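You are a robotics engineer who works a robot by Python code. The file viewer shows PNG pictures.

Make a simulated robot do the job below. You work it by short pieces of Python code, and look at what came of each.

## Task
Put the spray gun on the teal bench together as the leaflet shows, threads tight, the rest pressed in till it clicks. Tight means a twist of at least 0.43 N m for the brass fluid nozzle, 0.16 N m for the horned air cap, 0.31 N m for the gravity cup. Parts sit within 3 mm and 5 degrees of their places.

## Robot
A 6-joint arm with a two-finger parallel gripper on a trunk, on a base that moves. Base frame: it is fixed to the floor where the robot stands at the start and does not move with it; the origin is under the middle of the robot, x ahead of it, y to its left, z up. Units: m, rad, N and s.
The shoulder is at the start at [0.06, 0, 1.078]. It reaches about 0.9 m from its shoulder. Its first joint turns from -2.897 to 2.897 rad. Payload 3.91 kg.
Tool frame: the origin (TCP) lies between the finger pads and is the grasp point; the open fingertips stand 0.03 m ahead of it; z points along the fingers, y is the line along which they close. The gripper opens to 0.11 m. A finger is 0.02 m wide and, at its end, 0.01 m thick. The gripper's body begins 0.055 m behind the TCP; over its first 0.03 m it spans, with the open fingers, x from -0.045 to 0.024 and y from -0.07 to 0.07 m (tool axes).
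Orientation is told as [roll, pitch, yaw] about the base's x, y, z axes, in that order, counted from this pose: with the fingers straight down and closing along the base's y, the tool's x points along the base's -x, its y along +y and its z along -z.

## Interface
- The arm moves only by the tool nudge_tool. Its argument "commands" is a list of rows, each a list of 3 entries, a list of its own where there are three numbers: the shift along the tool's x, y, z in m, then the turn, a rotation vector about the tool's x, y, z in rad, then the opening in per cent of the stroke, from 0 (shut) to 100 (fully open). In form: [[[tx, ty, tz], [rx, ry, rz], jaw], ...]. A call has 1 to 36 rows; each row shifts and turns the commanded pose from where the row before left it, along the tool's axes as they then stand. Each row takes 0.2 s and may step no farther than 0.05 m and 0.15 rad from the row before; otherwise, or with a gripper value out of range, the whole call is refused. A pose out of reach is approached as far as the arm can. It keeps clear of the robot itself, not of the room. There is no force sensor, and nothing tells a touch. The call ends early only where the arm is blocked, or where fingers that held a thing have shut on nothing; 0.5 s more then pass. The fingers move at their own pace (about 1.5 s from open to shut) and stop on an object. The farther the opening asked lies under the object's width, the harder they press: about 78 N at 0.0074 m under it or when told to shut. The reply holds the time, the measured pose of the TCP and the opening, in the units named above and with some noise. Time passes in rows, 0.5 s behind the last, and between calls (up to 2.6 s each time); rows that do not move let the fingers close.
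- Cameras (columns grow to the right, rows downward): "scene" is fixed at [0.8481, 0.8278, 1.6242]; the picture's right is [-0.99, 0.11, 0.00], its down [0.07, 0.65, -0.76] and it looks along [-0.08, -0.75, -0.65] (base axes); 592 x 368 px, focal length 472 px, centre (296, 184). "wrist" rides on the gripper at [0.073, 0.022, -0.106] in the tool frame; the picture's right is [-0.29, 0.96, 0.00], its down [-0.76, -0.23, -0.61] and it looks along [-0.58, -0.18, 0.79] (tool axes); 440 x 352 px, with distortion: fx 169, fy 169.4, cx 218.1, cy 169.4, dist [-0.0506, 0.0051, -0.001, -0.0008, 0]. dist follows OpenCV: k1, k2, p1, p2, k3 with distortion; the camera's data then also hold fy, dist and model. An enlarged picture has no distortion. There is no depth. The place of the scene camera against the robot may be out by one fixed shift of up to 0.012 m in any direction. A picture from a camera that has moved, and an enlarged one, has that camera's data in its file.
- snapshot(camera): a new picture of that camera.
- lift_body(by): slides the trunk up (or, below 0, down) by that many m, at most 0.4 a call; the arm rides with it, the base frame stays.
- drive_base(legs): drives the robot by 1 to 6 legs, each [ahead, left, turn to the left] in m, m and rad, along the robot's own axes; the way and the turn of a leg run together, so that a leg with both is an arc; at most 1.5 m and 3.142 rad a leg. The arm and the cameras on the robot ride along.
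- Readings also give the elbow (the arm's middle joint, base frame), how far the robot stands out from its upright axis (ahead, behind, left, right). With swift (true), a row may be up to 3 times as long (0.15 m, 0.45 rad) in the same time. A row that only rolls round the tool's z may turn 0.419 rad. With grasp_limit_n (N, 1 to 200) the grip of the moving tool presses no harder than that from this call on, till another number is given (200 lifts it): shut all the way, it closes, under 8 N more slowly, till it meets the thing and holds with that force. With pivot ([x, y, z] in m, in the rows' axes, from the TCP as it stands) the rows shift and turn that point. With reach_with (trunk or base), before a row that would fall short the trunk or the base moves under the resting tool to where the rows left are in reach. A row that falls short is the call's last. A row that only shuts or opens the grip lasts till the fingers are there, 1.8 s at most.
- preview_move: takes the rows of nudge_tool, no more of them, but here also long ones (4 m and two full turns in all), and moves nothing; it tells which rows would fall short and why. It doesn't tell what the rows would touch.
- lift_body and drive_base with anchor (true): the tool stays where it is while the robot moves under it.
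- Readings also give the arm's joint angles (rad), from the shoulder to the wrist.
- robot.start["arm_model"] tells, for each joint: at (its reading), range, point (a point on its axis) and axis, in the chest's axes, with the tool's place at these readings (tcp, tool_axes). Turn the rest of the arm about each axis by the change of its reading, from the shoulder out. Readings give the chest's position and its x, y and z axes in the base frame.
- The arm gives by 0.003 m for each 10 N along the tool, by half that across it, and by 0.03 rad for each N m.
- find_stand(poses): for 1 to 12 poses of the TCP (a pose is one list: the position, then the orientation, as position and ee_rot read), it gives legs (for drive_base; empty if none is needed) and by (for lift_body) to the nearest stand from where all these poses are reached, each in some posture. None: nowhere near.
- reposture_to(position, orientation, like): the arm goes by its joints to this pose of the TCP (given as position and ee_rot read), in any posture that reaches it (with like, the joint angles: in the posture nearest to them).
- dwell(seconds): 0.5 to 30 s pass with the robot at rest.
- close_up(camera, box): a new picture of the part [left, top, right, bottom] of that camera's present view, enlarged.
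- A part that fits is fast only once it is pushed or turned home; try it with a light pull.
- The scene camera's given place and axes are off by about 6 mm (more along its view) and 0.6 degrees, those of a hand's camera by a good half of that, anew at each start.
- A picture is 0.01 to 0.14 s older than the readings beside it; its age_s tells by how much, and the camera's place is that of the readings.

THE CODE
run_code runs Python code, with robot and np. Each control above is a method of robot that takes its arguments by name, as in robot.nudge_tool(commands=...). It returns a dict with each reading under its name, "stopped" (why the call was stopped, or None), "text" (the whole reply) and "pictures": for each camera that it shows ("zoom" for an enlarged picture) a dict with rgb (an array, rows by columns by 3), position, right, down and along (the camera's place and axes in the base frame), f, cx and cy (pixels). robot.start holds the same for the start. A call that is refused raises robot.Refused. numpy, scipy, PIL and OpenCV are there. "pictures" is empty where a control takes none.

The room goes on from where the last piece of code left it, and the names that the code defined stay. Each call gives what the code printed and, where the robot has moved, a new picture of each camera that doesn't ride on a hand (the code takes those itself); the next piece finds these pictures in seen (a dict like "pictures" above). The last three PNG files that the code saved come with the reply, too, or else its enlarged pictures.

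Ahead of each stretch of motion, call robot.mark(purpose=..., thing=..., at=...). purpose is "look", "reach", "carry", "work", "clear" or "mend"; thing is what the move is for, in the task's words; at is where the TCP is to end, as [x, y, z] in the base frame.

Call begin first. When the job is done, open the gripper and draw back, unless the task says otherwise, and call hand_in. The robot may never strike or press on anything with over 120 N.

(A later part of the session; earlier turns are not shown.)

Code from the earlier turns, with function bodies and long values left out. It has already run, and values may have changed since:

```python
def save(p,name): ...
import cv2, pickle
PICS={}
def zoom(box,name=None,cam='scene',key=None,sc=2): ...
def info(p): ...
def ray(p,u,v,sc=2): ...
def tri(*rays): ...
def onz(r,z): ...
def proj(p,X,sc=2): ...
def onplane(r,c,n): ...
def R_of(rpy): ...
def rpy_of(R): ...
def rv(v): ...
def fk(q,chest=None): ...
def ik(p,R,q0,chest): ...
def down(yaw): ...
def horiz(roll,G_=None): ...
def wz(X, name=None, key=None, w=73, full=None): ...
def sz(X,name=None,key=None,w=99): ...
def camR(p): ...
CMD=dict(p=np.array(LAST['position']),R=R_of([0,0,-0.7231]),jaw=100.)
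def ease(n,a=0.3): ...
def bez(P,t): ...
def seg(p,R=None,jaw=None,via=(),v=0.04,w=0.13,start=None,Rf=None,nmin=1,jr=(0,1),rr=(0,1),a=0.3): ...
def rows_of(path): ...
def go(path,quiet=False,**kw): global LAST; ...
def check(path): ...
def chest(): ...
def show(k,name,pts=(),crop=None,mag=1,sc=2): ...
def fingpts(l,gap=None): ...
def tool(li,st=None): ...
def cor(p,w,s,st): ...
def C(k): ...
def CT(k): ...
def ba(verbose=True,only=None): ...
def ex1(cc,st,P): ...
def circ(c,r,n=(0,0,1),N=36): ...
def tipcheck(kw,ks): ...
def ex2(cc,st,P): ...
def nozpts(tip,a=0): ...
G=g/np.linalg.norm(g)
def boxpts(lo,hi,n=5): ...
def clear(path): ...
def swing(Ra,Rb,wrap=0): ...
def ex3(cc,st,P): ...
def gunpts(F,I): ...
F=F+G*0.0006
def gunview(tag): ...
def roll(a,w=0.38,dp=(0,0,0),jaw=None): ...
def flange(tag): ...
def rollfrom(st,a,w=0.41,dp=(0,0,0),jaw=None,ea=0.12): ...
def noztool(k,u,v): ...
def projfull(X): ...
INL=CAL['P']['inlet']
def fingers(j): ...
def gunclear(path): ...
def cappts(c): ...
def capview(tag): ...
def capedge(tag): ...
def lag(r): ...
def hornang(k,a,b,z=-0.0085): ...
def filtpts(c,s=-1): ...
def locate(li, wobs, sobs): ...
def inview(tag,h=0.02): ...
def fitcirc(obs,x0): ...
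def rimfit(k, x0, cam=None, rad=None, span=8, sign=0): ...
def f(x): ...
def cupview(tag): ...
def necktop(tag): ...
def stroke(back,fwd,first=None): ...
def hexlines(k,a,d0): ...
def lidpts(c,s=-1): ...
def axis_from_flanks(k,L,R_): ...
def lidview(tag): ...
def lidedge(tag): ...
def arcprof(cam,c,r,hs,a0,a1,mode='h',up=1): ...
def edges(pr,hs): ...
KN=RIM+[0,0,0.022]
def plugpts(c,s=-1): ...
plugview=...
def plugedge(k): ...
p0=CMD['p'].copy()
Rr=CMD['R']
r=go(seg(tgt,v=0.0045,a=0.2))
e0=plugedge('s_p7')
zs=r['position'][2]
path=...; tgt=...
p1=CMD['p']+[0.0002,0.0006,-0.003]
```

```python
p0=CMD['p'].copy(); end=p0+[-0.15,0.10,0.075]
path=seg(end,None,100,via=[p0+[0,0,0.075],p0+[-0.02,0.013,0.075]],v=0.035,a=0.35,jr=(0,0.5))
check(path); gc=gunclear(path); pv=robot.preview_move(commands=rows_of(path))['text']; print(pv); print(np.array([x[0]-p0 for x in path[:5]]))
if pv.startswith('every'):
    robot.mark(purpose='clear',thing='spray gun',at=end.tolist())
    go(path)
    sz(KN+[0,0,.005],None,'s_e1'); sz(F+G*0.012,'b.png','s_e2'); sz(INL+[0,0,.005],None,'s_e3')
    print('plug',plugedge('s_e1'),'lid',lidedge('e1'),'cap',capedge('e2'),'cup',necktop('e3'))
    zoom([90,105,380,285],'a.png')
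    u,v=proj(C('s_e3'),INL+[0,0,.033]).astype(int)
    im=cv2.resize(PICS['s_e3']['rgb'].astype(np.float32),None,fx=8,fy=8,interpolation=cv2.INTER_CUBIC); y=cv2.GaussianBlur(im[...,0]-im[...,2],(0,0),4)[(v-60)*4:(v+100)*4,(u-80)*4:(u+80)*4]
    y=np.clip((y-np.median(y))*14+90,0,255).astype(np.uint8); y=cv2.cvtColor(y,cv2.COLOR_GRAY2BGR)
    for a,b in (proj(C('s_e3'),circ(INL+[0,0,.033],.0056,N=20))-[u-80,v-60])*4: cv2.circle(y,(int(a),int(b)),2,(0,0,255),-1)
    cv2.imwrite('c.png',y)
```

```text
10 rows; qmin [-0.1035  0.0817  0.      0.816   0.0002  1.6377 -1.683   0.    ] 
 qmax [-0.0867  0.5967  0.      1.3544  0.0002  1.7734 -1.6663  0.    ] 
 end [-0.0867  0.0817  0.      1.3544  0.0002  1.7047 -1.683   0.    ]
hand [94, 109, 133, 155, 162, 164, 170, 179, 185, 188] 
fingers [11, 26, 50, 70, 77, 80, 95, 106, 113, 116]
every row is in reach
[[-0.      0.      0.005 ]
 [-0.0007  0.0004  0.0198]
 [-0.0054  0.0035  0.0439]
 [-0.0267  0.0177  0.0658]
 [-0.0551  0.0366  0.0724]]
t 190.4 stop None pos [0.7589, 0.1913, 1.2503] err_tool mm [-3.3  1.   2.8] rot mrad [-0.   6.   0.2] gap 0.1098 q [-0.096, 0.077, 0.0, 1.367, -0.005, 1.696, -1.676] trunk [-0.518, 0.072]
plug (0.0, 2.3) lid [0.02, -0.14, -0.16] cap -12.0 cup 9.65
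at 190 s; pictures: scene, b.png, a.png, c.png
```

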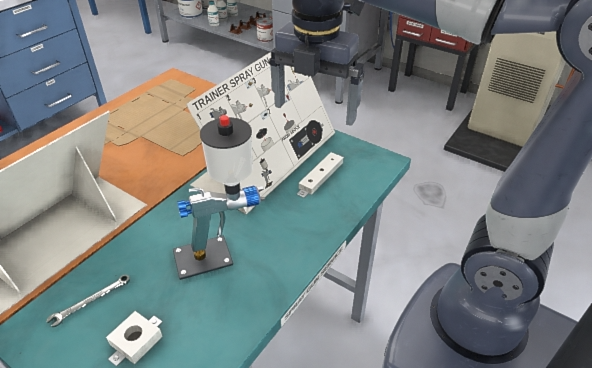

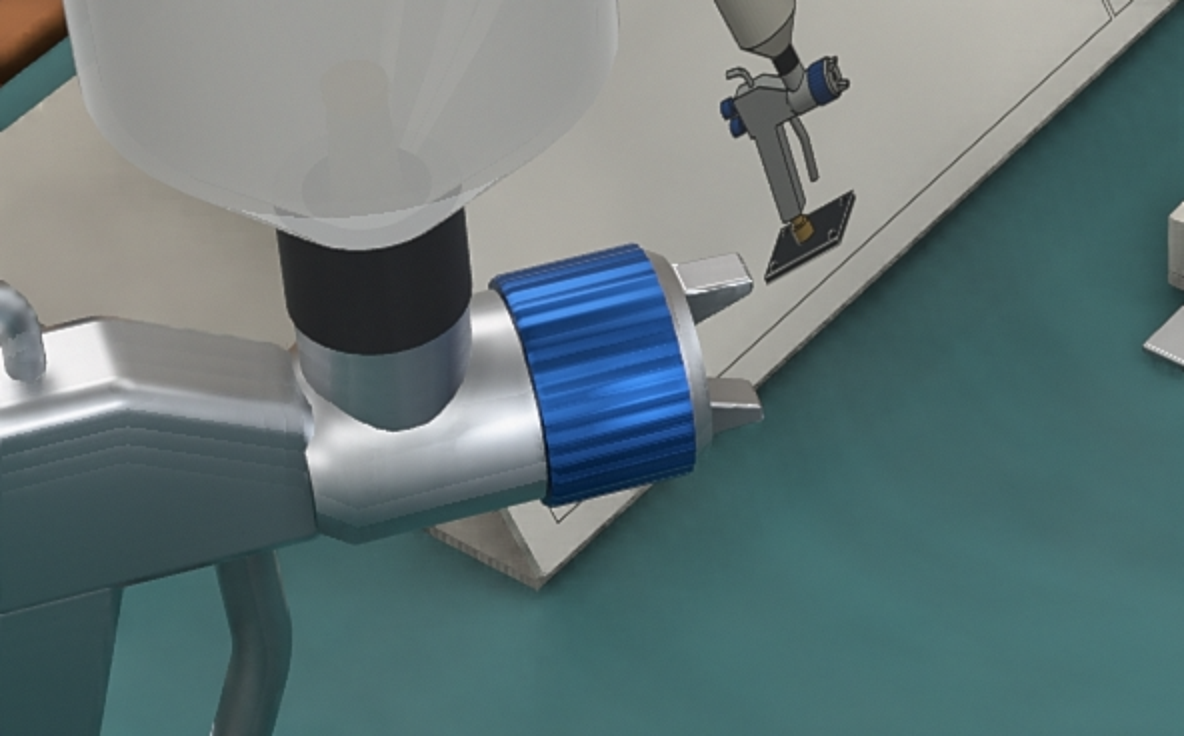

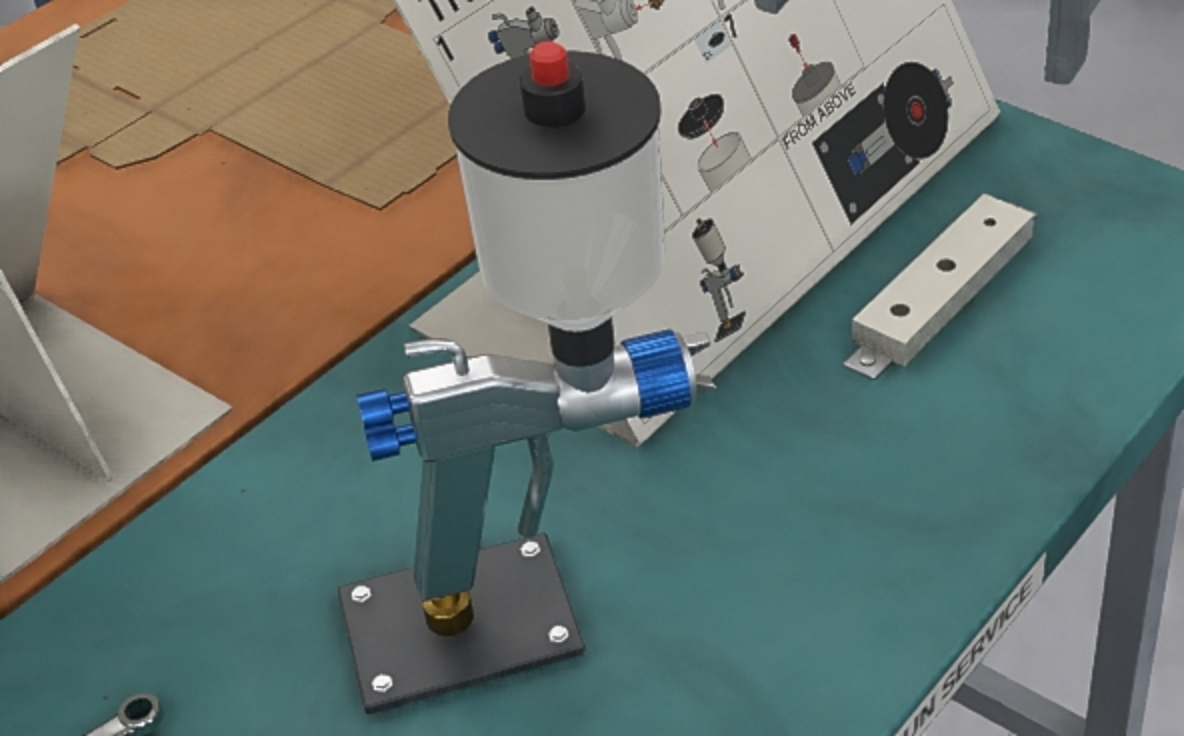

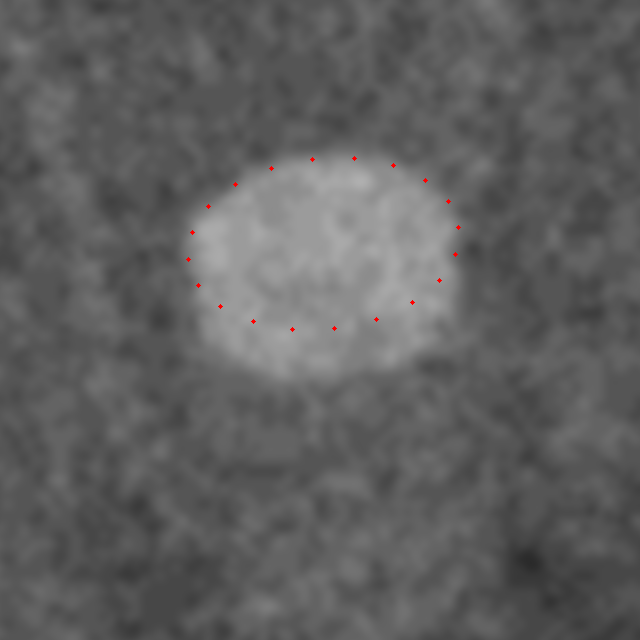

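Request:
hand_in()

```text
Handed in.
```

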